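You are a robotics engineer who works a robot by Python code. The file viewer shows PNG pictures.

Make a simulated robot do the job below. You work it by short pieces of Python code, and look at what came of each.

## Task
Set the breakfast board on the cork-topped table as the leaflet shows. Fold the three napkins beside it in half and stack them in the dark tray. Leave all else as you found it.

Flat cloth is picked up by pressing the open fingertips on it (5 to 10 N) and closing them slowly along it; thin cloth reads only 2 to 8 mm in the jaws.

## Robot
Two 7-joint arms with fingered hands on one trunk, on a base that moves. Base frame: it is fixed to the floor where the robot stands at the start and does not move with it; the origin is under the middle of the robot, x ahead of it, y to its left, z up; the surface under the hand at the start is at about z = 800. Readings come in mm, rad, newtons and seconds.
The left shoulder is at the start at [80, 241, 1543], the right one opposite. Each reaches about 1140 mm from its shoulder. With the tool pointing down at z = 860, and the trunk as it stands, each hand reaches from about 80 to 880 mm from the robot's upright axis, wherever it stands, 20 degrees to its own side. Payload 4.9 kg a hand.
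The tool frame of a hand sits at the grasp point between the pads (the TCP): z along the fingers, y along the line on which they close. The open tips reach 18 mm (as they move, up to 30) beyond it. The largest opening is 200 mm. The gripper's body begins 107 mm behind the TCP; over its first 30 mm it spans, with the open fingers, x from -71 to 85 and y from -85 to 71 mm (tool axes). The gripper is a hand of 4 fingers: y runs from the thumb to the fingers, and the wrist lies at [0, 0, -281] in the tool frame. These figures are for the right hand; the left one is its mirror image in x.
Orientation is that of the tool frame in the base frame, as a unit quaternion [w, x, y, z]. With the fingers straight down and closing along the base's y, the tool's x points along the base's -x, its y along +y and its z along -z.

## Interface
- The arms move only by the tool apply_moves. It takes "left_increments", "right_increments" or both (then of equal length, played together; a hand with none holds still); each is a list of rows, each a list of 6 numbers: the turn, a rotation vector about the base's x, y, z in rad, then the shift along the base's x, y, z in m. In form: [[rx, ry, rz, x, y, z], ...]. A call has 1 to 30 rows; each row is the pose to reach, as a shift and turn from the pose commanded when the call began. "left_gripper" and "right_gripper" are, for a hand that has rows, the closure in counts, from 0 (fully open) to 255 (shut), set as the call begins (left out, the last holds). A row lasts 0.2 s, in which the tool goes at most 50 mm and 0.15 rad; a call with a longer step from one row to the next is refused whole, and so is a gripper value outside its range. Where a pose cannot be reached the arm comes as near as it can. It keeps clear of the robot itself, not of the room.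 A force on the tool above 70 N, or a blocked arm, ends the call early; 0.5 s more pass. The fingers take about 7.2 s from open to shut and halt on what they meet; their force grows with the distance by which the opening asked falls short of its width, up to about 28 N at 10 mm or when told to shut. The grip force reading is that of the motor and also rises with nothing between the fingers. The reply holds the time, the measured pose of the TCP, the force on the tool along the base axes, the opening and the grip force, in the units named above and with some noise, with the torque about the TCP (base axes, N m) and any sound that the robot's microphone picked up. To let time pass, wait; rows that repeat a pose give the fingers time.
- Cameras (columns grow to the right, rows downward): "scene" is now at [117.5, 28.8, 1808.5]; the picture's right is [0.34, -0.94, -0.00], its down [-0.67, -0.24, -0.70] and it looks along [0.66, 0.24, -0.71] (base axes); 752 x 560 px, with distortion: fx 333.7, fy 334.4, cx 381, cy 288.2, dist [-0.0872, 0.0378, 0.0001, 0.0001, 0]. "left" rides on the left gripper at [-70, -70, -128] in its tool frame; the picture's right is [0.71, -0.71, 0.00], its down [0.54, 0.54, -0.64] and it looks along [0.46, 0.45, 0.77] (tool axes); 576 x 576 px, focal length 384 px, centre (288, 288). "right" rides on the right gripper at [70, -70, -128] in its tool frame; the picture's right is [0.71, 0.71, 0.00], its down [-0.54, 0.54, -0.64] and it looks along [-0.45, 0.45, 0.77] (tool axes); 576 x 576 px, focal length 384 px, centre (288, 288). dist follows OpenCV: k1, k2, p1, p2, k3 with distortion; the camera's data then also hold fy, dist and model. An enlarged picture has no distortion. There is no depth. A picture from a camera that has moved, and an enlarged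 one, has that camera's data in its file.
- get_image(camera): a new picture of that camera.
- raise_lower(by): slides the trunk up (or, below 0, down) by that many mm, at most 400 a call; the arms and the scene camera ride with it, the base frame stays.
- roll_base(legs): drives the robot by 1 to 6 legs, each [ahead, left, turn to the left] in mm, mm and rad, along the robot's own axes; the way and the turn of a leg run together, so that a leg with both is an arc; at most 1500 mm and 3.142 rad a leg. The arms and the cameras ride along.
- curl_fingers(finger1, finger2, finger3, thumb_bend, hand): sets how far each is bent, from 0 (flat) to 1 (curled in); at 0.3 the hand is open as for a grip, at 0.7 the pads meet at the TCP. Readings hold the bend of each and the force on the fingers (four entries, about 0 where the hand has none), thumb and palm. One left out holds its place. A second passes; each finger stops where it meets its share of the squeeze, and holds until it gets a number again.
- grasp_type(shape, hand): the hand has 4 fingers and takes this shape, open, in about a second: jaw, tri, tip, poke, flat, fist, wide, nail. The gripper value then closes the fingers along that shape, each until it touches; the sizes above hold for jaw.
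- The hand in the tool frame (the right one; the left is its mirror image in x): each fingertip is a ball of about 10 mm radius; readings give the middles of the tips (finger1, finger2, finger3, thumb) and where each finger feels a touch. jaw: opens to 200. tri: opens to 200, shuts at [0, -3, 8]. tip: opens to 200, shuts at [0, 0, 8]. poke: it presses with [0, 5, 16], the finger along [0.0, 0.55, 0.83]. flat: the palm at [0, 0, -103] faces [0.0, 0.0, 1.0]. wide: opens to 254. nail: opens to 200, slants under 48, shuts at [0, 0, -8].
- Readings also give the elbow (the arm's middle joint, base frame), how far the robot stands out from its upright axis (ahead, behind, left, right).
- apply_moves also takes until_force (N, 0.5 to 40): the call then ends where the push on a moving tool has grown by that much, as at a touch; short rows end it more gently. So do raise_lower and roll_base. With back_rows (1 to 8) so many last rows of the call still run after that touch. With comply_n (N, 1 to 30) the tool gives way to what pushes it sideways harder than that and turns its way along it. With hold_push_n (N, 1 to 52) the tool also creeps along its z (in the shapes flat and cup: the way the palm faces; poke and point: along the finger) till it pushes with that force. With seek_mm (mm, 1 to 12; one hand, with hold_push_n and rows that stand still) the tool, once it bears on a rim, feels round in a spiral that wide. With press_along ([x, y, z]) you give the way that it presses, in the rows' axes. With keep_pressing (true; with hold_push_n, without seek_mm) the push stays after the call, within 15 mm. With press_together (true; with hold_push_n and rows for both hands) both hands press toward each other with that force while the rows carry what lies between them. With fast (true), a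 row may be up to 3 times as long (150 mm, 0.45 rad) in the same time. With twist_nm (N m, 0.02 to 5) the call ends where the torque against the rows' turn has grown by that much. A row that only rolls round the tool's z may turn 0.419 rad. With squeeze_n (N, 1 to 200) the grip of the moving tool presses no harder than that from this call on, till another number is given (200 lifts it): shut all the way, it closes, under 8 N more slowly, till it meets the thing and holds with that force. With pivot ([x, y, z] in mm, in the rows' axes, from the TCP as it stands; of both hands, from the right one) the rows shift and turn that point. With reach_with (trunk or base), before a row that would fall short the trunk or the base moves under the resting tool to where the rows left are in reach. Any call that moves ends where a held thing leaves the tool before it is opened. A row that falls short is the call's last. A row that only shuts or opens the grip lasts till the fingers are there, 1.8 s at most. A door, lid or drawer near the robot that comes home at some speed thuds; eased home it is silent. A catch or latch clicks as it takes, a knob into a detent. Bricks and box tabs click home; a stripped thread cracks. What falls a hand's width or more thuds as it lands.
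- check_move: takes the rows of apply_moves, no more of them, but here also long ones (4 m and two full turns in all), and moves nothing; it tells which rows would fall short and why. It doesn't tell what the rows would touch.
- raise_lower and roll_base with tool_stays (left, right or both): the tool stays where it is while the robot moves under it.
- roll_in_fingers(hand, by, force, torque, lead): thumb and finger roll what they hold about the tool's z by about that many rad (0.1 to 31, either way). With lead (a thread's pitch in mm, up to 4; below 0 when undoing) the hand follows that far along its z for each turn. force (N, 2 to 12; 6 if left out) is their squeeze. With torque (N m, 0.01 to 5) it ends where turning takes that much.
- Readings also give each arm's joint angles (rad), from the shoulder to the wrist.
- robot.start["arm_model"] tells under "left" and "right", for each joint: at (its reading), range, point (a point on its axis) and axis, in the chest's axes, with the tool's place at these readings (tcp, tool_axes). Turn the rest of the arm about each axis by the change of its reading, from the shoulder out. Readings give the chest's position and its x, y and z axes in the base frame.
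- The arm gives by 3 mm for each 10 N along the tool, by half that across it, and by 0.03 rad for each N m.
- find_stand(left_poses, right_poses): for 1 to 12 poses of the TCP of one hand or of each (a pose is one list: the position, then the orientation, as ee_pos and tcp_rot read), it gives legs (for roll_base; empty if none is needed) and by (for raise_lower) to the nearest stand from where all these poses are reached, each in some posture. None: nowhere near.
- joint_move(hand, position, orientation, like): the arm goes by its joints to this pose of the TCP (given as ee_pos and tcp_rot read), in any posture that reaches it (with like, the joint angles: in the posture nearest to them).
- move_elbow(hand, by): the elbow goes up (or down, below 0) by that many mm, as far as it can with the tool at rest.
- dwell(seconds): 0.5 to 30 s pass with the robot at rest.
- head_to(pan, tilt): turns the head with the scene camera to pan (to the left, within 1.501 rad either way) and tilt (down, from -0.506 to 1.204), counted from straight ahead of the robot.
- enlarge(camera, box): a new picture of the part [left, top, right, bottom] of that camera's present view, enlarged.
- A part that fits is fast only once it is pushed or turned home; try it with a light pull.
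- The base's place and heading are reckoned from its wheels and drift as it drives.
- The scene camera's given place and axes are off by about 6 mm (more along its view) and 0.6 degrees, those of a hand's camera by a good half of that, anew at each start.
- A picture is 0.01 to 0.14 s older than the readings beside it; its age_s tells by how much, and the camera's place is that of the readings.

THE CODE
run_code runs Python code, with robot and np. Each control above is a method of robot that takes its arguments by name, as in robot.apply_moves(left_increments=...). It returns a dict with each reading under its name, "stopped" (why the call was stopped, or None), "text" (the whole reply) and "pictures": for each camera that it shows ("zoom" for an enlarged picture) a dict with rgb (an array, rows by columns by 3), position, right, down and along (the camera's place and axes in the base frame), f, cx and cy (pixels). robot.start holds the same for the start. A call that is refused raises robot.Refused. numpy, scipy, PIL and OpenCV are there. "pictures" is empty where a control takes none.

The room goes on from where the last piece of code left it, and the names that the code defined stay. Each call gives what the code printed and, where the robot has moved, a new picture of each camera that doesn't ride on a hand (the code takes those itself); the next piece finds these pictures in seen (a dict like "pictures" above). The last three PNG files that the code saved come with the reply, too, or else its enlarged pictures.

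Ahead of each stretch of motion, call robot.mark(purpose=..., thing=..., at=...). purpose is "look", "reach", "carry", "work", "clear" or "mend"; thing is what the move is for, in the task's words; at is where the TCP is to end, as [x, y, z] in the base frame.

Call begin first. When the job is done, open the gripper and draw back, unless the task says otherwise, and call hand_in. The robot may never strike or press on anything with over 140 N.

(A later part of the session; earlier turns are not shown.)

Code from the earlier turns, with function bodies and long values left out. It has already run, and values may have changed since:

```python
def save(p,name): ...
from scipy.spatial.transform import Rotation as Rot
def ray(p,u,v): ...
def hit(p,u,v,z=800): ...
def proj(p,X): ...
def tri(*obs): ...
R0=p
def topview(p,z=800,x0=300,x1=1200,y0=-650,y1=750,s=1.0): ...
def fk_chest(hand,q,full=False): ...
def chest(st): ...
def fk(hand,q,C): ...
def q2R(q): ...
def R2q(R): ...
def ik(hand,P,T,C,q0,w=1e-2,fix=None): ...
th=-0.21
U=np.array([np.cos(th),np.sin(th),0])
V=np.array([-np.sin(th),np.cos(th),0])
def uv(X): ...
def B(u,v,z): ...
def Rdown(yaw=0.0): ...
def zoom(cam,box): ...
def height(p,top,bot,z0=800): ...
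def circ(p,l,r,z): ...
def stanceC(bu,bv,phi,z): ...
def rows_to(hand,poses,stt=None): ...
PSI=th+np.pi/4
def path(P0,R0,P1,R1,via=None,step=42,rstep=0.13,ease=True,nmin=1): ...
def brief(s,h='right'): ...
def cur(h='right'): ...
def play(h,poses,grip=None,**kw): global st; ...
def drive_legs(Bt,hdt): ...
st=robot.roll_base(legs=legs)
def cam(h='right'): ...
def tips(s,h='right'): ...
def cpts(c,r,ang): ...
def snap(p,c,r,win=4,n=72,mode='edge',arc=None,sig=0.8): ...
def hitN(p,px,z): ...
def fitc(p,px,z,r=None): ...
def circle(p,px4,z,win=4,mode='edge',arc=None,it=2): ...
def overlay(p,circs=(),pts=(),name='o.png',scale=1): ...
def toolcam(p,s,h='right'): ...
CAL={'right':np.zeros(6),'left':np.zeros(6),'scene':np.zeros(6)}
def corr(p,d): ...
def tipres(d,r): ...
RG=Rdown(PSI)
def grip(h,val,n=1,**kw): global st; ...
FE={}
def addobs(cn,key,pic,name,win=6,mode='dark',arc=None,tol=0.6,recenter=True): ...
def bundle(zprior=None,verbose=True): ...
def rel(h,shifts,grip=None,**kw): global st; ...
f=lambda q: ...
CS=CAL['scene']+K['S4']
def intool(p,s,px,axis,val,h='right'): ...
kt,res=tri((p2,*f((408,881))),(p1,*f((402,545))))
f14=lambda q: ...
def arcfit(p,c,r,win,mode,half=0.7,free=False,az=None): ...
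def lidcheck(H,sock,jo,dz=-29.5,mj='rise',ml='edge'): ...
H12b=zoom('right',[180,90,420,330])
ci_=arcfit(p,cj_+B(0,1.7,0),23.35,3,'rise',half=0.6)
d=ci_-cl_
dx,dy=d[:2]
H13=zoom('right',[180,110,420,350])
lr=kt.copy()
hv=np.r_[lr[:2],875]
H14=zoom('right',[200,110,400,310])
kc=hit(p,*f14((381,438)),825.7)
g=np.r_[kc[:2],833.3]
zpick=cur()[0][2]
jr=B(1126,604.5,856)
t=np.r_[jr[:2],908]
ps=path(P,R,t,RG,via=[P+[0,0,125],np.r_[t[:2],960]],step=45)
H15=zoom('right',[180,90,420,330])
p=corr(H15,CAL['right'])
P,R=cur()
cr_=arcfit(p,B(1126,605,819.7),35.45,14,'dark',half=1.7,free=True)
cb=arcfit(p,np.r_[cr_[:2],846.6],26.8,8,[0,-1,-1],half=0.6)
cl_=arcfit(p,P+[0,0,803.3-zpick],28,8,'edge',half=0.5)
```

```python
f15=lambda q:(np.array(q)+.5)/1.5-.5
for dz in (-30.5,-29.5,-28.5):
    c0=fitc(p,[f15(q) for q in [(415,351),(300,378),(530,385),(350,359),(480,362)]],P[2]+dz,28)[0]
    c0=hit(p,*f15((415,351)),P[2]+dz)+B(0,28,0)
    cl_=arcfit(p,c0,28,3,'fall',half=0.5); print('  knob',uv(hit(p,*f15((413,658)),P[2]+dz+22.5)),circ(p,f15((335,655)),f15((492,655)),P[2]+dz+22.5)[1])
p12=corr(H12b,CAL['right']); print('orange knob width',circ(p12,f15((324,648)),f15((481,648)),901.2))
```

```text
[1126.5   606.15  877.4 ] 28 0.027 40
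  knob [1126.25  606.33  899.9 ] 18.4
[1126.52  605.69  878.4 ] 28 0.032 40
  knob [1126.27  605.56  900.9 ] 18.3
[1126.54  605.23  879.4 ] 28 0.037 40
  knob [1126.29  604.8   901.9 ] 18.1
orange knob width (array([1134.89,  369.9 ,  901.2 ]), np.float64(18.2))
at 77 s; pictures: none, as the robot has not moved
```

```python
dx,dy,_=B(-1.1,0.1,0)
rel('right',[[dx*0.6,dy*0.6,-3]]+[[dx,dy,-k] for k in (7,11,15,18,20,22,24,26,28,30)],until_force=5)
H16=zoom('right',[180,110,420,350]); save(H16,'a.png')
if cur()[0][2]<886.5:
    robot.mark(purpose='clear',thing='red lid',at=(cur()[0]+[0,0,40]).tolist())
    grip('right',215)
save(zoom('scene',[290,170,450,290]),'b.png')
```

```text
t 79.5 stop stopped in row 10 (right hand): the force on the tool changed by as much as was asked; the commanded pose now lies on the row's line, as far along as the tool got | pos [1226.6  356.4  883.8] uv [1125.36  604.27  883.8 ] F [0.0, -0.6, 0.9] w 12.6 g 7.8 | elbow [ 938.57  273.67 1344.  ] q [0.264, 1.122, -1.787, 0.981, 1.288, -1.152, -1.192] chest z 1545.4
t 80.7 stop None | pos [1225.6  356.7  883.6] uv [1124.32  604.35  883.6 ] F [0.3, -0.6, 0.6] w 30.3 g 0.0 | elbow [ 938.78  272.69 1344.  ] q [0.265, 1.122, -1.789, 0.986, 1.285, -1.152, -1.187] chest z 1545.4
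[[26.0, -0.4, 8.6], [0.0, 25.8, 8.1], [-24.7, -0.1, 8.3], [0.2, -24.6, 8.0]] [0.0, 0.1, 0.0, 0.0, 0.0, 0.1]
at 81 s; pictures: scene, a.png, b.png
```

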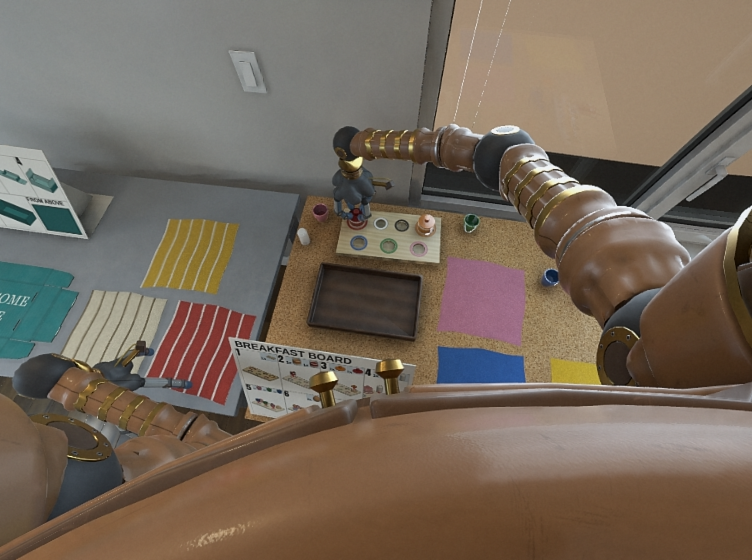

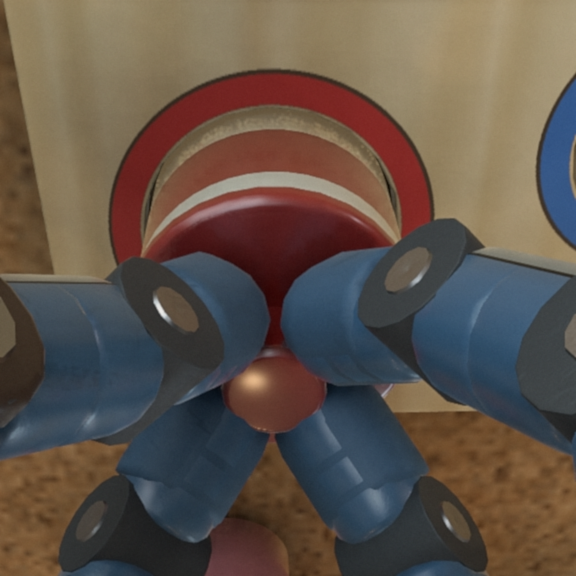

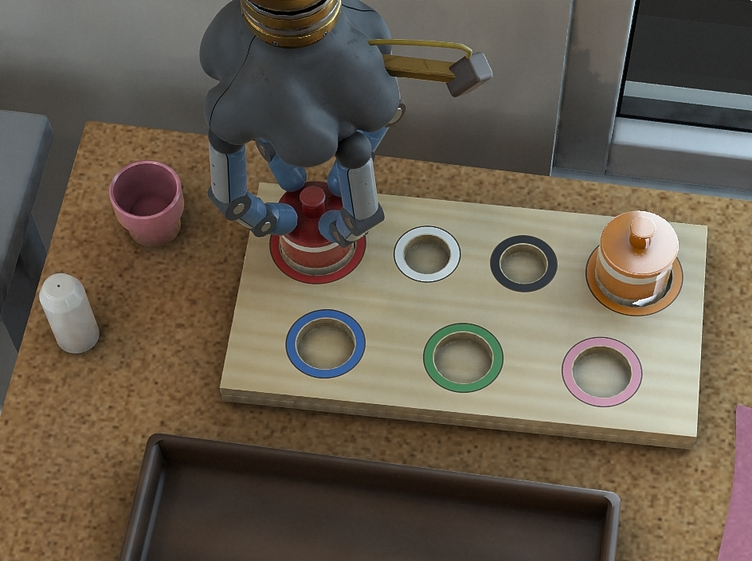

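```python
import re
x,y,h0=st['robot x, y, heading']; Rb=Rot.from_rotvec([0,0,h0]).as_matrix(); Ob=np.array([x,y,0])
def frame(zdir,ydir):
    z=np.array(zdir,float);z/=np.linalg.norm(z); y=np.array(ydir,float); y=y-z*(y@z); y/=np.linalg.norm(y); return np.stack([np.cross(y,z),y,z],1)
for az in (0.0,0.55,1.0,1.57):
  n=np.array([np.cos(az),np.sin(az),0]); tv=np.array([-n[1],n[0],0])
  for lat in ([0,100] if az==0 else [60,160]):
    Rt=Rb@frame(-n*0.9+np.array([0,0,-0.43]),tv)
    ds=list(range(300,-160,-20))
    poses=[(Ob+Rb@(n*d+tv*lat+np.array([0,0,790])),Rt) for d in ds]
    t=robot.check_move(left_increments=rows_to('left',poses))['text']
    m=re.search(r'\(row (\d+): ([^;]*); ([^;]*)',t)
    print(az,lat,(ds[int(m.group(1))-1],m.group(2),m.group(3)) if m else t[:60])
```

```text
0.0 0 (300, 'joint 1, 6 at its end (1 is at the shoulder)', 'short by 70.0 mm and 0.122 rad')
0.0 100 (300, 'joint 1, 6 at its end (1 is at the shoulder)', 'short by 87.0 mm and 0.192 rad')
0.55 60 (40, "the arm would meet the robot's body", 'short by 9.0 mm and 0.0 rad')
0.55 160 (80, "the arm would meet the robot's body", 'short by 4.0 mm and 0.0 rad')
1.0 60 (60, "the arm would meet the robot's body", 'short by 17.0 mm and 0.0 rad')
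1.0 160 (120, "the arm would meet the robot's body", 'short by 14.0 mm and 0.0 rad')
1.57 60 (200, "the arm would meet the robot's body", 'short by 6.0 mm and 0.0 rad')
1.57 160 (200, "the arm would meet the robot's body", 'short by 6.0 mm and 0.0 rad')
at 81 s; pictures: scene
```

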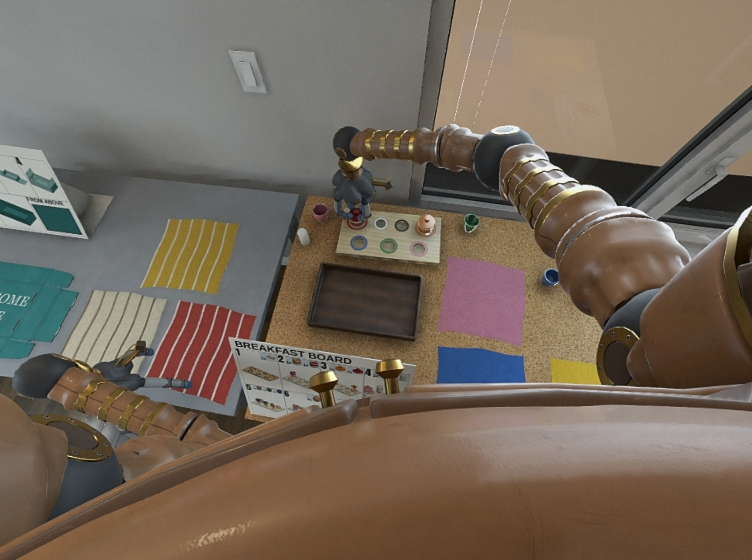

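```python
def handpts(rt,mirror=False):
    pts=[]
    rm=70+(rt-34)*0.55
    chain=[(rt,8,10.5),(rt+18,-14,15),(rm,-50,17),(50,-120,19),(48,-150,23)]
    for a in range(4):
        e=np.array([np.cos(a*np.pi/2),np.sin(a*np.pi/2),0])
        for (r0,z0,s0),(r1,z1,s1) in zip(chain[:-1],chain[1:]):
            for t in np.linspace(0,1,5): pts.append([*(e*(r0+(r1-r0)*t)+[0,0,z0+(z1-z0)*t]),s0+(s1-s0)*t])
    pts+=[[0,0,-155,56],[0,0,-200,42],[0,0,-240,45],[0,0,-281,62],[70,-70,-128,20],[50,-50,-145,12]]
    pts=np.array(pts)
    if mirror: pts[:,0]*=-1
    return pts
def leafdist(X,LF):
    # LF: u of bottom edge, v of right edge, u and z of top edge
    u0,v0,u1,z1=LF; a=np.array([u0,803.]); b=np.array([u1,z1]); q=np.stack([X@U,X[:,2]],1); t=np.clip((q-a)@(b-a)/((b-a)@(b-a)),0,1)
    d=np.linalg.norm(q-(a+t[:,None]*(b-a)),axis=1); dv=np.maximum(v0-X@V,0)+np.maximum(X@V-(v0+425),0)
    return np.hypot(d,dv)
def clear(P,R,rt,LF,mirror=False):
    h=handpts(rt,mirror); X=P+h[:,:3]@R.T; return (leafdist(X,LF)-h[:,3]).min()
def tilted(yaw,tilt,az):
    # wrist leans toward table azimuth az
    w=B(np.cos(az),np.sin(az),0); ax=np.cross([0,0,1],w); return Rot.from_rotvec(ax*tilt).as_matrix()@Rdown(yaw)
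for px in [(480,333),(508,372)]: print(uv(hit(corr(R0,CAL['right']),*px,799)),uv(hit(corr(R0,CAL['right']),*px,860)))
for px in [(376,396),(545,337),(547,335)]: print(uv(hit(corr(R0,CAL['right']),*px,800)))
LF=(468,385,620,1062); pe=B(519,341,0)
for tilt in (0,10,15,20,25):
    best=[]
    for az in range(180,300,15):
        for dy in range(-45,46,15):
            R=tilted(PSI+np.radians(dy),np.radians(tilt),np.radians(az)); P=pe+[0,0,846]-R[:,2]*8
            best.append((round(clear(P,R,33,LF),1),az,dy))
    print(tilt,sorted(best)[-4:])
```

```text
[524.12 338.74 799.  ] [525.96 261.52 860.  ]
[515.46 420.61 799.  ] [519.21 325.31 860.  ]
[660.08 378.56 800.  ]
[469.37 380.71 800.  ]
[467.06 378.65 800.  ]
0 [(np.float64(-6.7), 240, -15), (np.float64(-6.7), 255, -15), (np.float64(-6.7), 270, -15), (np.float64(-6.7), 285, -15)]
10 [(np.float64(-1.5), 240, 0), (np.float64(0.6), 255, 0), (np.float64(2.4), 270, 0), (np.float64(4.3), 285, 0)]
15 [(np.float64(1.0), 240, 0), (np.float64(5.3), 255, 0), (np.float64(9.3), 270, 0), (np.float64(9.4), 285, 0)]
20 [(np.float64(4.7), 240, 0), (np.float64(10.0), 255, 0), (np.float64(10.8), 270, 0), (np.float64(11.0), 285, 0)]
25 [(np.float64(7.7), 285, 15), (np.float64(11.3), 255, 0), (np.float64(12.4), 270, 0), (np.float64(12.7), 285, 0)]
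at 81 s; pictures: none, as the robot has not moved
```

```python
LF=(466,380,618,1062); pe=B(524,336,0)
RP=tilted(PSI,np.radians(18),np.radians(270)); gp=pe+[0,0,846]-RP[:,2]*8; hvp=gp-RP[:,2]*62
P,R=cur()
ps=path(P,R,hvp,RP,via=[P+[0,0,70],B(900,380,950),B(720,240,925),B(560,250,915)],step=45); print(len(ps))
print([round(clear(p_,r_,35,LF)) for p_,r_ in ps],clear(gp,RP,35,LF))
print(robot.check_move(right_increments=rows_to('right',ps+[(gp,RP)]))['text'])
q=np.array(st['right_joint angles']); C=chest(st)
for p_,r_ in ps+[(gp,RP)]:
    q,e,pts=ik('right',p_,r_,C,q); print(uv(p_).round(),q,round(e),uv(pts[3]).round())
```

```text
20
[449, 441, 410, 379, 347, 316, 284, 253, 221, 188, 157, 132, 114, 101, 91, 83, 79, 60, 31, 17] 7.0868698963928125
every row is in reach
right fingertips at the last pose, as now bent (base frame): [[562.0, 206.0, 841.0], [569.0, 239.0, 851.0], [604.0, 232.0, 852.0], [597.0, 199.0, 841.0]]
[1124.  604.  899.] [ 0.28  1.14 -1.78  1.    1.29 -1.16 -1.19] 0 [ 941.  270. 1350.]
[1119.  599.  929.] [ 0.33  1.17 -1.78  1.12  1.29 -1.2  -1.14] 0 [ 951.  246. 1364.]
[1091.  571.  946.] [ 0.46  1.19 -1.82  1.33  1.25 -1.21 -1.05] 0 [ 955.  194. 1369.]
[1059.  539.  951.] [ 0.57  1.19 -1.87  1.51  1.2  -1.21 -0.97] 0 [ 951.  147. 1368.]
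[1028.  508.  952.] [ 0.68  1.19 -1.92  1.65  1.15 -1.21 -0.91] 0 [ 942.  104. 1366.]
[996. 476. 951.] [ 0.78  1.19 -1.98  1.78  1.1  -1.2  -0.87] 0 [ 929.   64. 1364.]
[964. 445. 951.] [ 0.88  1.19 -2.04  1.9   1.04 -1.18 -0.83] 0 [ 913.   26. 1363.]
[932. 415. 949.] [ 0.98  1.2  -2.1   2.01  0.99 -1.17 -0.8 ] 0 [ 893.  -11. 1363.]
[899. 384. 947.] [ 1.07  1.2  -2.18  2.1   0.92 -1.15 -0.78] 0 [ 870.  -45. 1364.]
[865. 355. 944.] [ 1.17  1.22 -2.26  2.19  0.85 -1.12 -0.76] 0 [ 844.  -77. 1366.]
[831. 327. 940.] [ 1.26  1.23 -2.35  2.26  0.77 -1.09 -0.75] 0 [ 815. -108. 1370.]
[796. 300. 936.] [ 1.36  1.25 -2.45  2.32  0.69 -1.05 -0.75] 0 [ 783. -135. 1375.]
[759. 276. 931.] [ 1.45  1.27 -2.55  2.37  0.59 -1.01 -0.75] 0 [ 749. -159. 1380.]
[718. 257. 926.] [ 1.87  1.09 -2.57  2.39  0.62 -1.2  -1.16] 10 [ 582. -176. 1308.]
[675. 246. 923.] [ 1.87  1.12 -2.57  2.4   0.7  -1.2  -1.18] 35 [ 583. -184. 1321.]
[631. 246. 919.] [ 1.87  1.13 -2.57  2.42  0.77 -1.23 -1.2 ] 61 [ 583. -185. 1323.]
[587. 253. 917.] [ 1.87  1.11 -2.57  2.43  0.82 -1.28 -1.21] 88 [ 583. -181. 1317.]
[549. 275. 914.] [ 1.69  1.07 -2.57  2.45  0.8  -1.32 -1.01] 111 [ 647. -158. 1301.]
[532. 301. 913.] [-0.18  1.08 -2.57  2.47  0.46 -1.62  0.98] 96 [ 859.  409. 1303.]
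[524. 314. 913.] [-0.2   1.07 -2.57  2.46  0.43 -1.61  1.  ] 88 [ 852.  417. 1301.]
[524. 334. 854.] [-0.03  0.99 -2.57  2.28  0.41 -1.48  0.75] 91 [ 866.  353. 1272.]
at 81 s; pictures: scene
```

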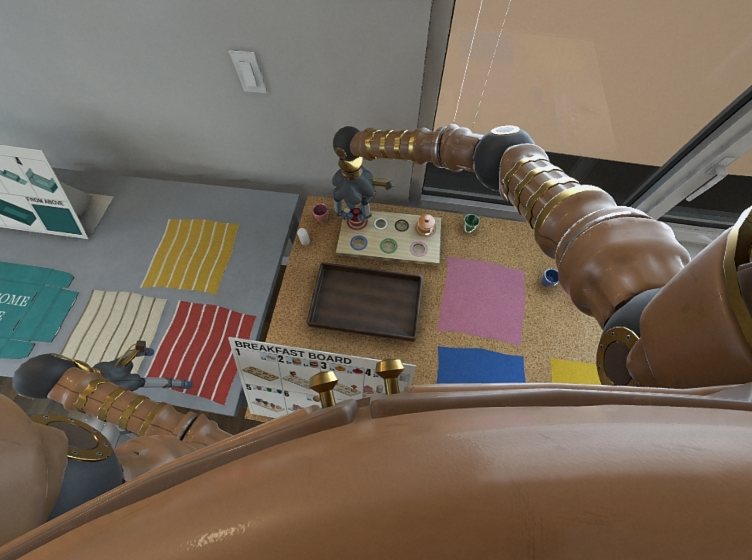

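```python
robot.mark(purpose='reach',thing='black shaker',at=gp.tolist())
t=B(824,235,925)
ps=path(P,R,t,RP,via=[P+[0,0,75]],step=45)
play('right',ps,grip=215)
x,y,h0=st['robot x, y, heading']; Bt=np.array([x,y,0])-U*300
print([round(clear(t-U*d,RP,35,LF)) for d in range(0,330,30)])
st=robot.roll_base(legs=drive_legs(Bt,h0)); brief(st); print(st['robot x, y, heading'])
H17=cam(); save(H17,'a.png'); st17=st
```

```text
t 84.4 stop None | pos [855.3  57.3 924.9] uv [824.57 234.34 924.9 ] F [1.4, 0.8, -1.0] w 30.7 g 0.1 | elbow [ 712.4  -190.68 1406.  ] q [1.567, 1.326, -2.471, 2.236, 0.833, -0.799, -1.073] chest z 1545.4
[189, 168, 148, 130, 115, 104, 97, 96, 99, 99, 96]
t 87.0 stop None | pos [558.  119.7 925.4] uv [520.79 233.39 925.4 ] F [1.5, 0.3, -0.3] w 30.7 g 0.1 | elbow [ 408.79 -190.98 1407.  ] q [1.564, 1.328, -2.471, 2.234, 0.84, -0.801, -1.073] chest z 1545.4
[165.2, 372.4, 0.123]
at 87 s; pictures: scene, a.png
```

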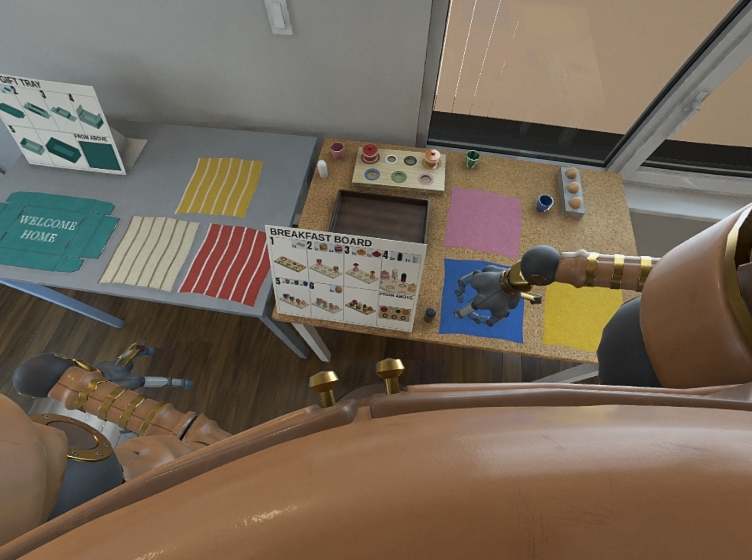

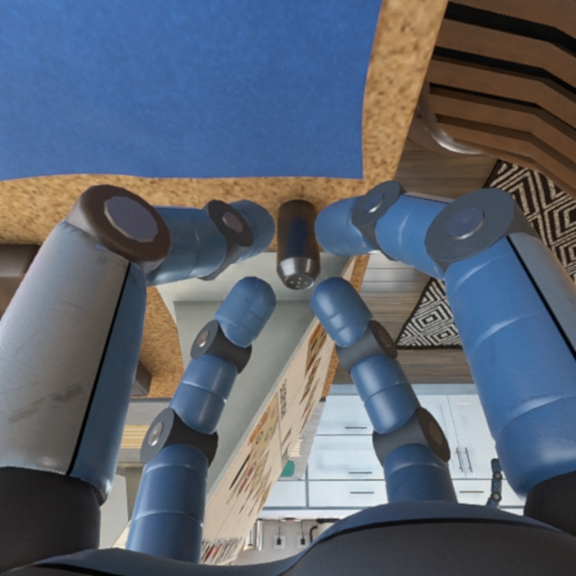

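```python
H17z=zoom('right',[240,180,380,320]); Zp=zoom('scene',[385,215,465,345]); S5=seen['scene']
p=corr(H17z,CAL['right']); overlay(p,[(B(524,336,799),16.5),(B(524,336,850),16.5)],name='a.png',scale=1.5)
ps_=corr(Zp,CS); overlay(ps_,[(B(524,336,799),16.5),(B(524,336,850),16.5)],name='b.png',scale=1.5);
Zs=zoom('scene',[300,130,460,210]); overlay(corr(Zs,CS),[(FE[n][:3],FE[n][3]) for n in FE if n.startswith('s_')],name='c.png',scale=1.3);
```

```text
at 87 s; pictures: a.png, b.png, c.png
```

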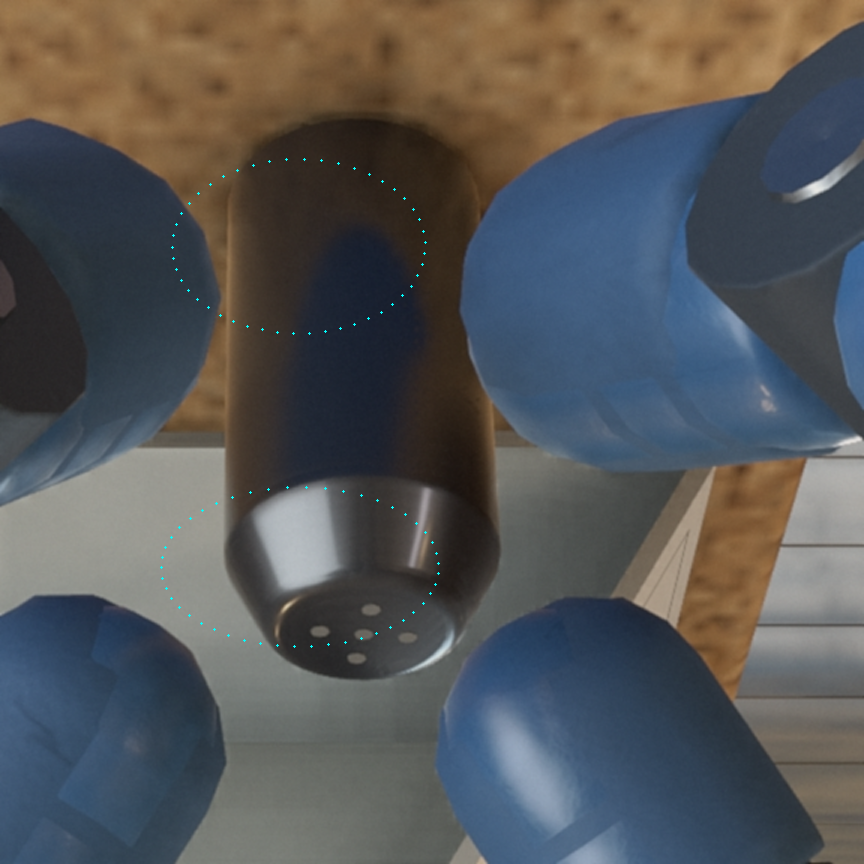

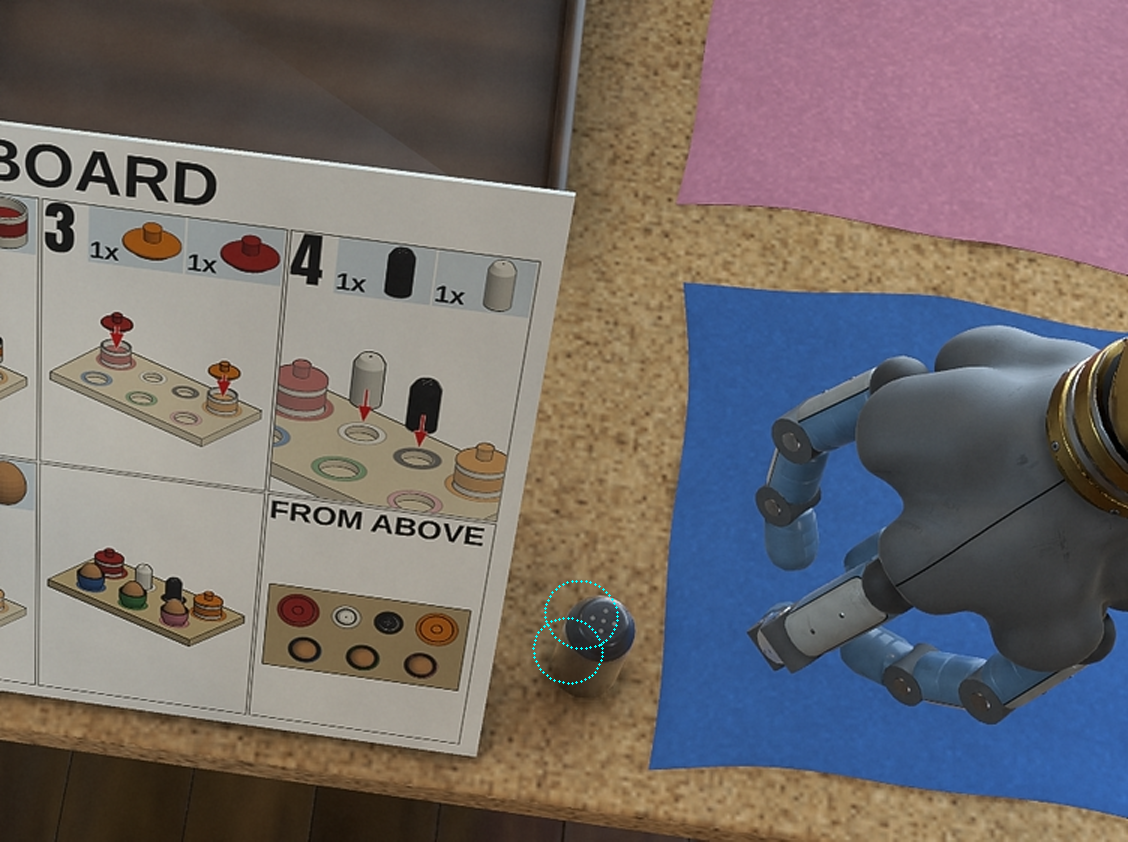

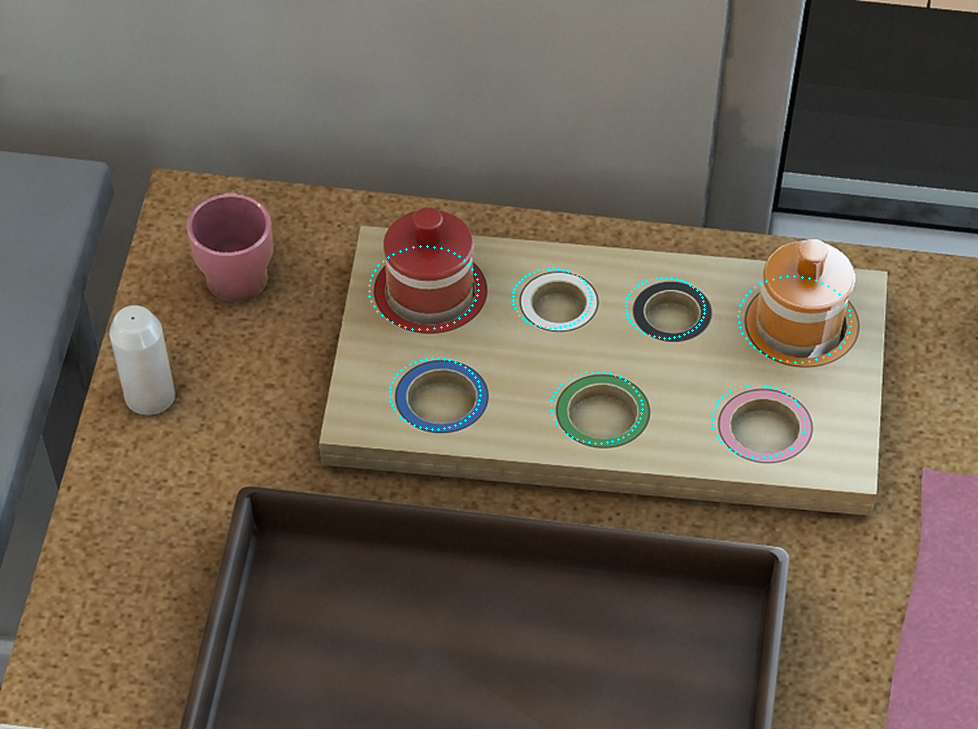

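```python
foot=hit(p,*f15((355,116)),799); print('foot near edge',uv(foot))
pe=foot+B(0,16.3,0); pe[2]=0
for z in (850,852,854): print(z,circ(p,f15((225,552)),f15((501,552)),z),uv(hit(p,*f15((362,477)),z)))
for z in (860,862,864): print(z,uv(hit(p,*f15((364,634)),z)))
print('tri top',[uv(x) if i==0 else x for i,x in enumerate(tri((p,*f15((364,634))),(ps_,*f15((602,620)))))])
print('leaflet foot edge',uv(hit(p,*f15((600,432)),799)),uv(hit(p,*f15((180,432)),799)),'corner',uv(hit(p,*f15((715,468)),802)),'table edge',uv(hit(p,*f15((804,462)),799)))
print('scene: corner',uv(hit(ps_,*f15((477,756)),800)),'top',[uv(hit(ps_,*f15((576,192)),z)) for z in (1050,1060,1070)])
pH=corr(H17,CAL['right']); ev=uv(hit(p,*f15((600,432)),799))[1]
def atv(p,px,v):
    o,d=ray(p,*px); return o+d*(v-o@V)/(d@V)
print([uv(atv(pH,q,ev)) for q in [(306,322),(262,400),(200,505)]])
```

```text
foot near edge [516.82 312.29 799.  ]
850 (array([516.47, 332.32, 850.  ]), np.float64(32.5)) [516.78 317.77 850.  ]
852 (array([516.55, 329.51, 852.  ]), np.float64(32.1)) [516.85 315.13 852.  ]
854 (array([516.62, 326.69, 854.  ]), np.float64(31.7)) [516.92 312.5  854.  ]
860 [516.51 334.68 860.  ]
862 [516.58 331.65 862.  ]
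864 [516.66 328.61 864.  ]
tri top [array([516.82, 327.65, 864.71]), [0.1, 0.1]]
leaflet foot edge [480.85 374.79 799.  ] [541.39 373.95 799.  ] corner [463.91 379.62 802.  ] table edge [450.21 382.29 799.  ]
scene: corner [465.53 374.06 800.  ] top [array([ 624.44,  370.92, 1050.  ]), array([ 618.26,  371.66, 1060.  ]), array([ 612.08,  372.39, 1070.  ])]
[array([510.58, 374.79, 870.78]), array([543.27, 374.79, 932.23]), array([579.22, 374.79, 996.6 ])]
at 87 s; pictures: none, as the robot has not moved
```

```python
LF=(468,374.5,618,1064); pe=B(516.7,328.6,0); zg=843
for tilt in (8,10,12,14,16,18):
    R_=tilted(PSI,np.radians(tilt),np.radians(275)); g=pe+[0,0,zg]-R_[:,2]*8
    print(tilt,[round(clear(g-R_[:,2]*d,R_,33,LF),1) for d in (0,15,30,45,60)],round(clear(g,R_,24,LF),1))
h=handpts(33); X=g+h[:,:3]@R_.T; dd=leafdist(X,LF)-h[:,3]; print(h[np.argsort(dd)[:5]],np.sort(dd)[:5])
```

```text
8 [np.float64(2.4), np.float64(1.5), np.float64(-0.2), np.float64(-0.3), np.float64(-2.6)] 3.2
10 [np.float64(5.2), np.float64(4.9), np.float64(3.2), np.float64(2.4), np.float64(1.5)] 6.2
12 [np.float64(8.2), np.float64(7.4), np.float64(6.8), np.float64(5.4), np.float64(5.7)] 9.3
14 [np.float64(10.6), np.float64(10.1), np.float64(9.9), np.float64(8.7), np.float64(10.0)] 12.3
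16 [np.float64(11.4), np.float64(13.0), np.float64(12.3), np.float64(12.2), np.float64(14.3)] 13.9
18 [np.float64(12.1), np.float64(16.1), np.float64(15.0), np.float64(15.9), np.float64(18.6)] 14.8
[[  0.    37.5    2.5   11.62]
 [  0.    42.    -3.    12.75]
 [  0.    33.     8.    10.5 ]
 [  0.    46.5   -8.5   13.88]
 [  0.    51.   -14.    15.  ]] [12.07 12.21 13.36 13.59 15.92]
at 87 s; pictures: none, as the robot has not moved
```

```python
RP=tilted(PSI,np.radians(15),np.radians(275)); gp=pe+[0,0,zg]-RP[:,2]*8
robot.mark(purpose='reach',thing='black shaker',at=gp.tolist())
P,R=cur(); ps=path(P,R,gp,RP,via=[gp-RP[:,2]*70+B(0,4,0)],step=18)
print([ (uv(a).round().tolist(),round(clear(a,b,33,LF))) for a,b in ps])
play('right',ps,grip=195)
H18=zoom('right',[170,150,430,410]); p=corr(H18,CAL['right']); overlay(p,[(pe+[0,0,799],16.3),(pe+[0,0,852],16.3)],proj(p,tips(st)),name='a.png',scale=1.5)
save(zoom('scene',[395,270,475,345]),'b.png'); print(st['right_finger forces'])
```

```text
[([521.0, 239.0, 925.0], 87), ([520.0, 251.0, 924.0], 75), ([520.0, 268.0, 922.0], 57), ([519.0, 285.0, 919.0], 40), ([519.0, 301.0, 913.0], 24), ([518.0, 313.0, 901.0], 13), ([518.0, 319.0, 885.0], 10), ([517.0, 323.0, 868.0], 11), ([517.0, 325.0, 857.0], 12), ([517.0, 327.0, 851.0], 11)]
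t 89.3 stop None | pos [574.5 211.9 850.5] uv [517.71 327.   850.5 ] F [1.7, -0.3, -0.6] w 46.2 g 0.1 | elbow [ 451.55 -113.36 1305.  ] q [1.389, 1.073, -2.456, 2.073, 0.702, -0.934, -0.932] chest z 1545.8
[0.1, 0.0, 0.1, 0.0, 0.0, 0.0]
at 89 s; pictures: scene, a.png, b.png
```

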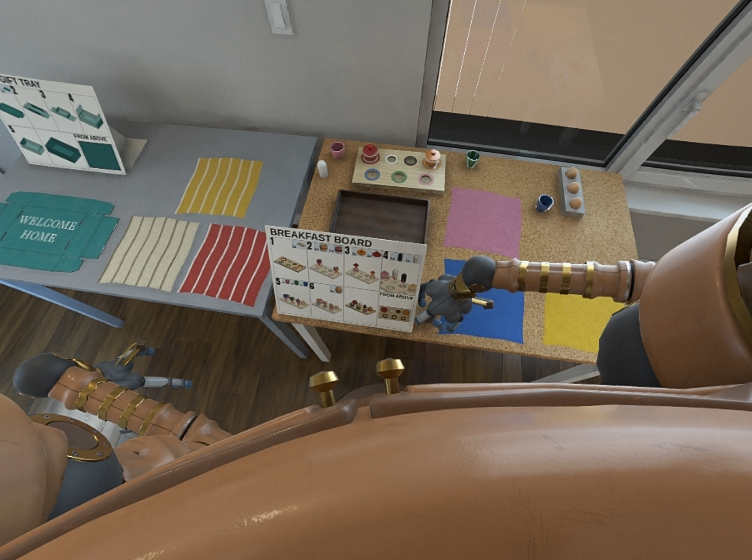

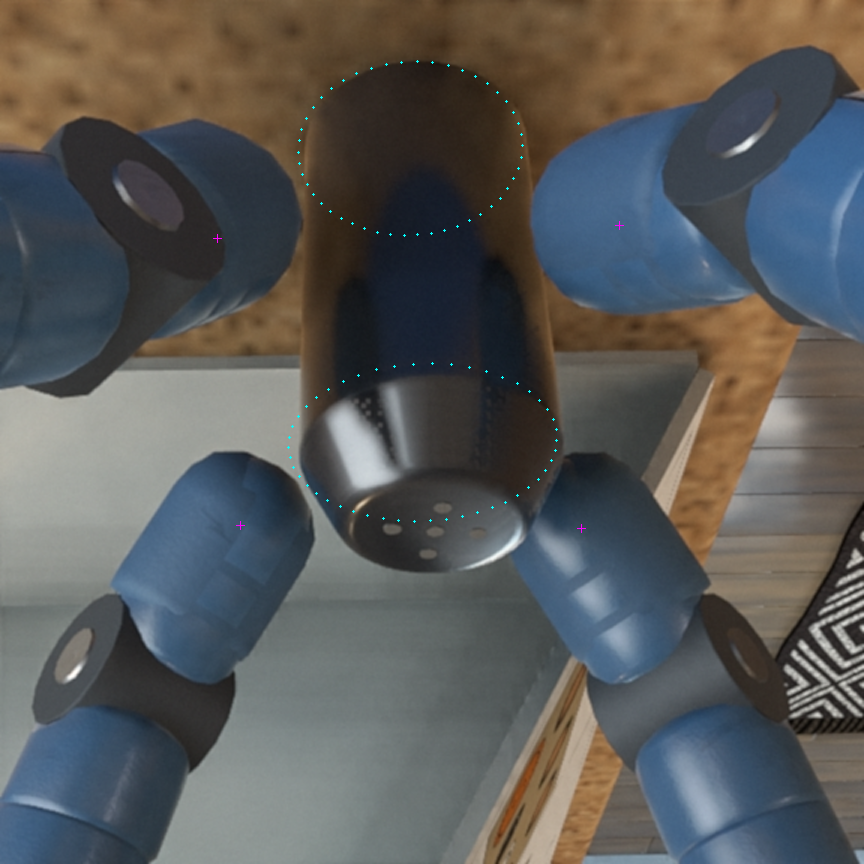

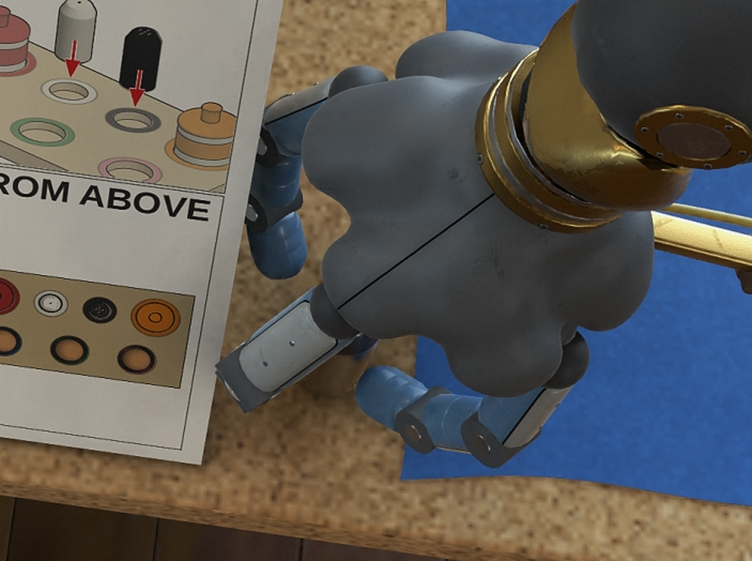

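```python
grip('right',255,squeeze_n=7); print(st.get('right_touch'))
H19=zoom('right',[170,150,430,410]); st19=st; p=corr(H19,CAL['right']); overlay(p,[(pe+[0,0,799],16.3),(pe+[0,0,852],16.3)],proj(p,tips(st)),name='a.png',scale=1.5);
```

```text
t 90.8 stop None | pos [574.4 211.4 850.5] uv [517.71 326.5  850.5 ] F [1.9, -0.5, -0.2] w 28.1 g 5.4 | elbow [ 451.55 -113.36 1305.  ] q [1.389, 1.073, -2.456, 2.073, 0.7, -0.935, -0.932] chest z 1545.8
[[26.2, 0.8, 7.8], [0.1, 22.3, 8.5], [-21.5, 0.1, 7.4], [0.1, -24.8, 8.2]] [5.4, 4.7, 4.0, 0.0, 5.7, 0.0]
[[18.2, -0.7, 8.7], [1.2, 14.9, 6.0], [-13.7, -0.3, 6.7], [1.2, -17.0, 9.0]]
at 91 s; pictures: scene, a.png
```

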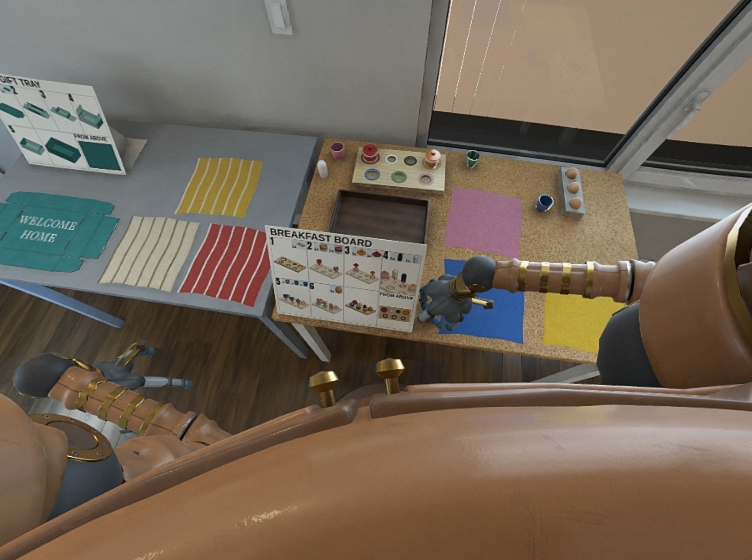

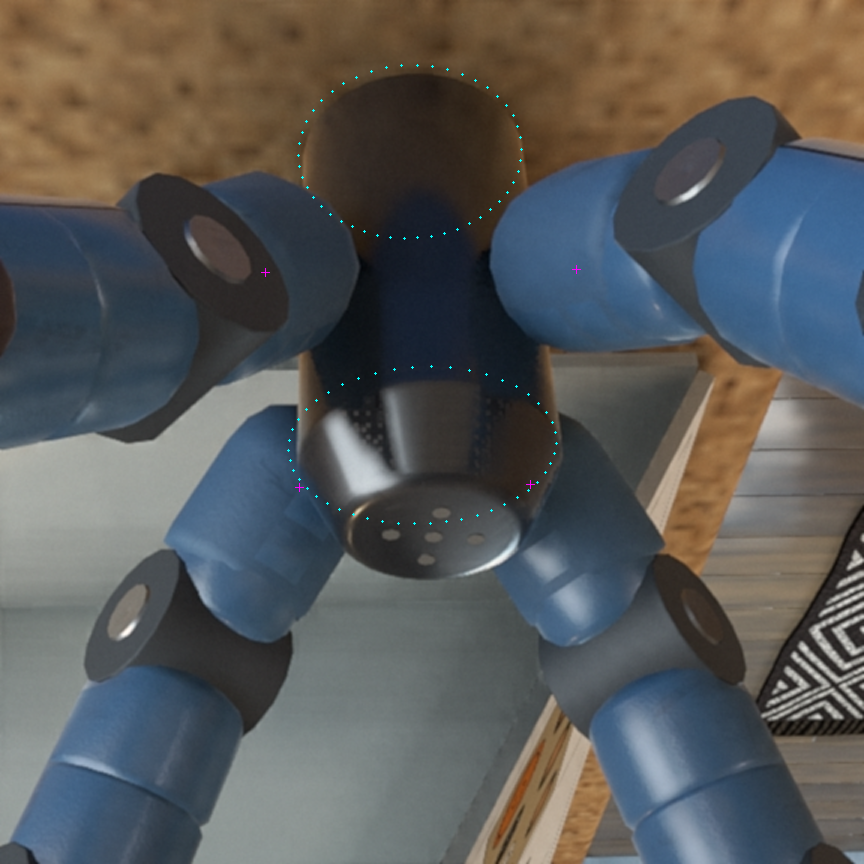

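```python
P,R=cur(); PEP=dict(R=R.copy(),foot=R.T@(B(516,330,799)-P))
bu,bv,phi=385,415,0.58; hd=th+phi; Bp=B(bu,bv,0)
x,y,h0=st['robot x, y, heading']; Rz=Rot.from_rotvec([0,0,h0-hd]).as_matrix()
fin=FE['s_black'][:3]+[0,0,85]-RP@PEP['foot']; print(uv(fin))
pre=np.array([x,y,0])+Rz@(fin-Bp); print(uv(pre))
robot.mark(purpose='carry',thing='black shaker',at=(fin-[0,0,94]).tolist())
ps=path(P,R,pre,Rz@RP,via=[P-R[:,2]*50+B(0,-8,0),B(560,235,935)],step=38)
print([ (uv(a).round().tolist(),round(clear(a,b,24,LF))) for a,b in ps])
print(robot.check_move(right_increments=rows_to('right',ps))['text'])
```

```text
[1133.99  447.6   956.24]
[818.26 247.16 956.24]
[([518.0, 322.0, 862.0], 15), ([519.0, 311.0, 883.0], 20), ([529.0, 288.0, 906.0], 43), ([546.0, 262.0, 921.0], 71), ([576.0, 248.0, 931.0], 81), ([610.0, 242.0, 937.0], 80), ([644.0, 241.0, 941.0], 82), ([679.0, 241.0, 944.0], 90), ([713.0, 242.0, 948.0], 104), ([748.0, 244.0, 950.0], 123), ([782.0, 245.0, 953.0], 146), ([806.0, 247.0, 955.0], 165), ([818.0, 247.0, 956.0], 175)]
every row is in reach
right fingertips at the last pose, as now bent (base frame): [[828.0, 66.0, 944.0], [845.0, 95.0, 953.0], [872.0, 80.0, 952.0], [860.0, 51.0, 943.0]]
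at 91 s; pictures: scene
```

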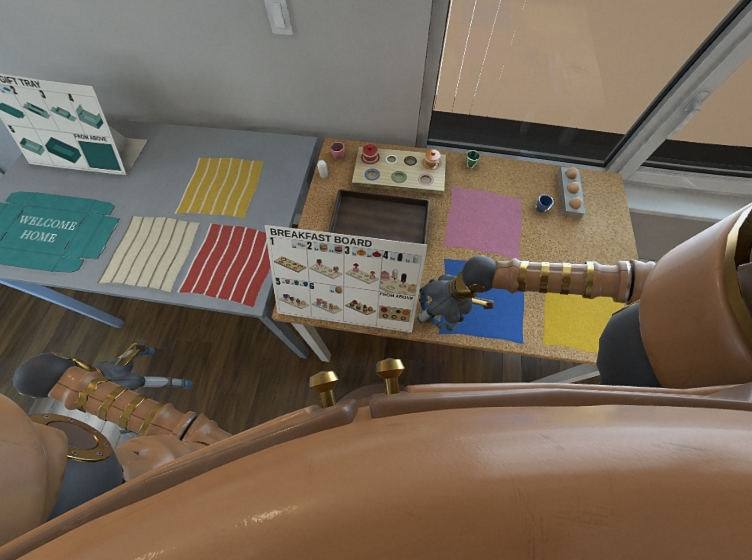

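```python
play('right',ps)
assert 24<st['right_gripper_width']<34
Zn=zoom('scene',[415,175,615,365]); Sn=dict(Zn)
st=robot.roll_base(legs=drive_legs(Bp,hd)); brief(st); brief(st,'left'); print(st['robot x, y, heading'],uv(np.r_[st['robot x, y, heading'][:2],0]))
H20=cam(); H20z=zoom('right',[170,100,430,410]); p=corr(H20z,CAL['right']); P,R=cur()
ft_=P+R@PEP['foot']; ax_=R@PEP['R'].T@np.array([0,0,1.]); print(ax_)
overlay(p,[(FE[n][:3],FE[n][3]) for n in FE if n.startswith('s_')]+[(ft_,16.3),(ft_+ax_*53,16.3)],name='a.png',scale=1.5); save(H20,'b.png')
```

```text
t 93.9 stop None | pos [851.6  71.4 955.4] uv [818.01 247.36 955.4 ] F [0.9, 0.6, -0.4] w 27.0 g 7.0 | elbow [ 549.98  -95.45 1411.9 ] q [1.19, 1.306, -2.035, 1.642, 1.396, -0.923, -1.272] chest z 1546.4
t 96.8 stop None | pos [1198.4  198.8  955.3] uv [1130.63  444.25  955.3 ] F [1.6, 1.1, -2.2] w 27.0 g 7.1 | elbow [ 951.03   47.29 1412.  ] q [1.192, 1.307, -2.037, 1.644, 1.393, -0.922, -1.271] chest z 1546.4
t 96.8 stop None | pos [530.3 989.7 891. ] uv [ 312.34 1078.5   891.  ] F [-0.8, -0.4, 1.2] w 199.8 g 0.1 | elbow [ 310.28  669.39 1097.  ] q [0.808, -0.087, 0.192, 1.939, 0.017, -1.852, 0.578] chest z 1546.4
[462.8, 331.8, 0.365] [383.47 420.99   0.  ]
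[0.01 0.01 1.  ]
at 97 s; pictures: scene, a.png, b.png
```

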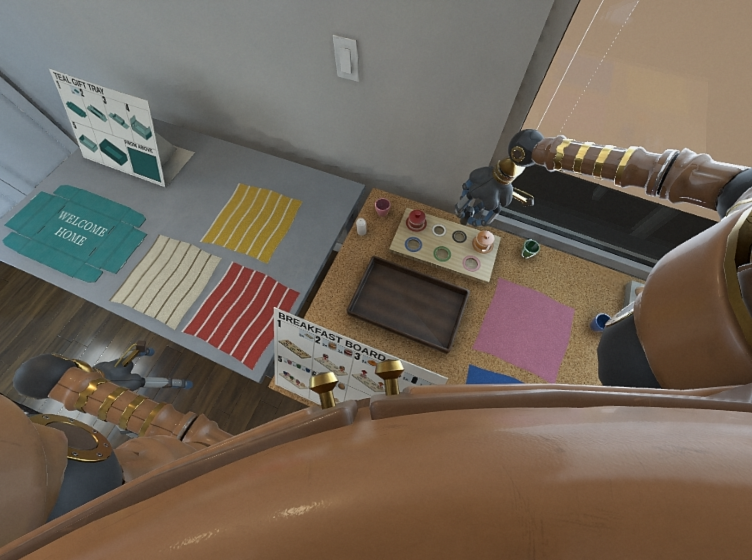

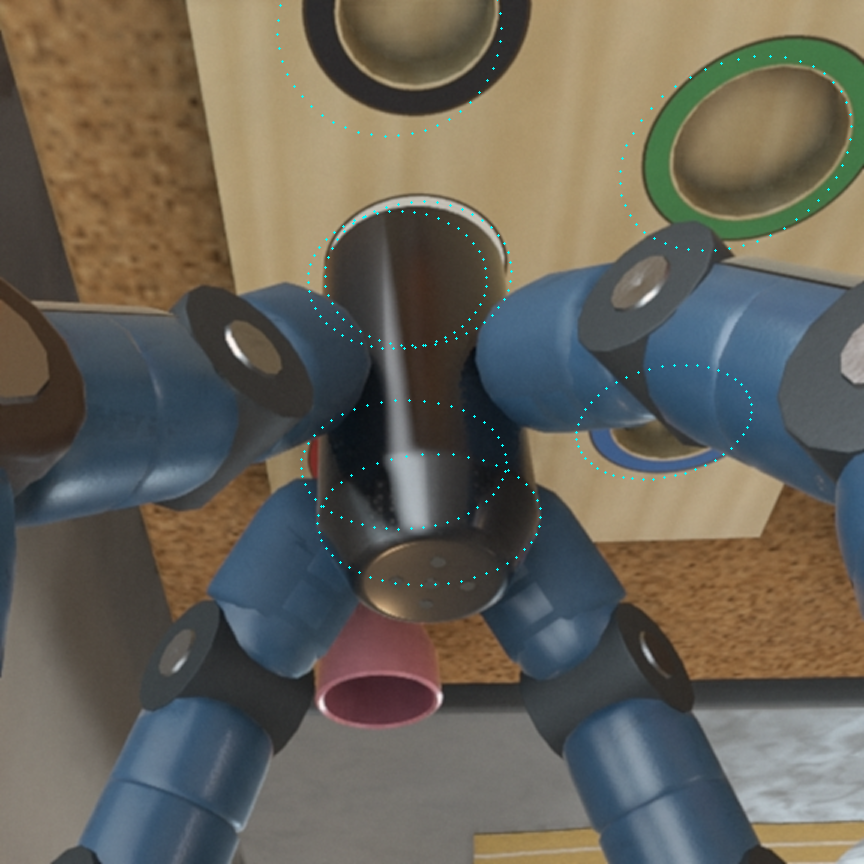

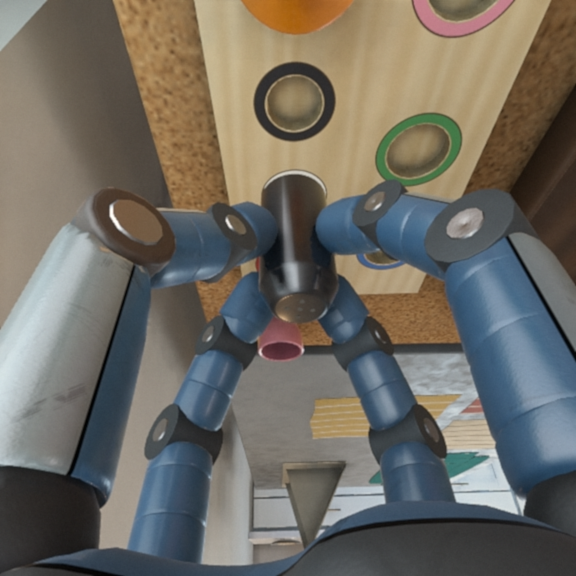

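```python
Hr=zoom('right',[235,20,475,230]); p=corr(Hr,CAL['right'])
def ringfit(p,name,px,win=6,mode='dark',half=np.pi):
    c=hit(p,*px,819.7); return arcfit(p,c,FE[name][3],win,mode,half=half,free=True)
pf=corr(H20,CAL['right'])
cb=hit(pf,294.5,101,819.7); cb=arcfit(p,cb,25.2,8,'rise',half=3.1,free=True)
cg=hit(pf,418,148,819.7); cg=arcfit(p,cg,28.3,8,'dark',half=2.4,free=True)
print(uv(cb)-uv(FE['s_black'][:3]),uv(cg)-uv(FE['s_green'][:3]))
Hp=zoom('right',[215,160,385,330]); pp=corr(Hp,CAL['right']); overlay(pp,[(ft_,16.3),(ft_+ax_*53,16.3)],proj(pp,[ft_+ax_*65.5]),name='a.png',scale=1.5)
overlay(p,[(cb,25.2),(cg,28.3)],name='b.png');
```

```text
[1126.01  445.57  819.7 ] 25.09 0.041 40
[1040.41  480.68  819.7 ] 28.41 0.076 40
[-6.02 -5.36 -0.03] [-5.68 -4.1  -0.03]
at 97 s; pictures: a.png, b.png
```

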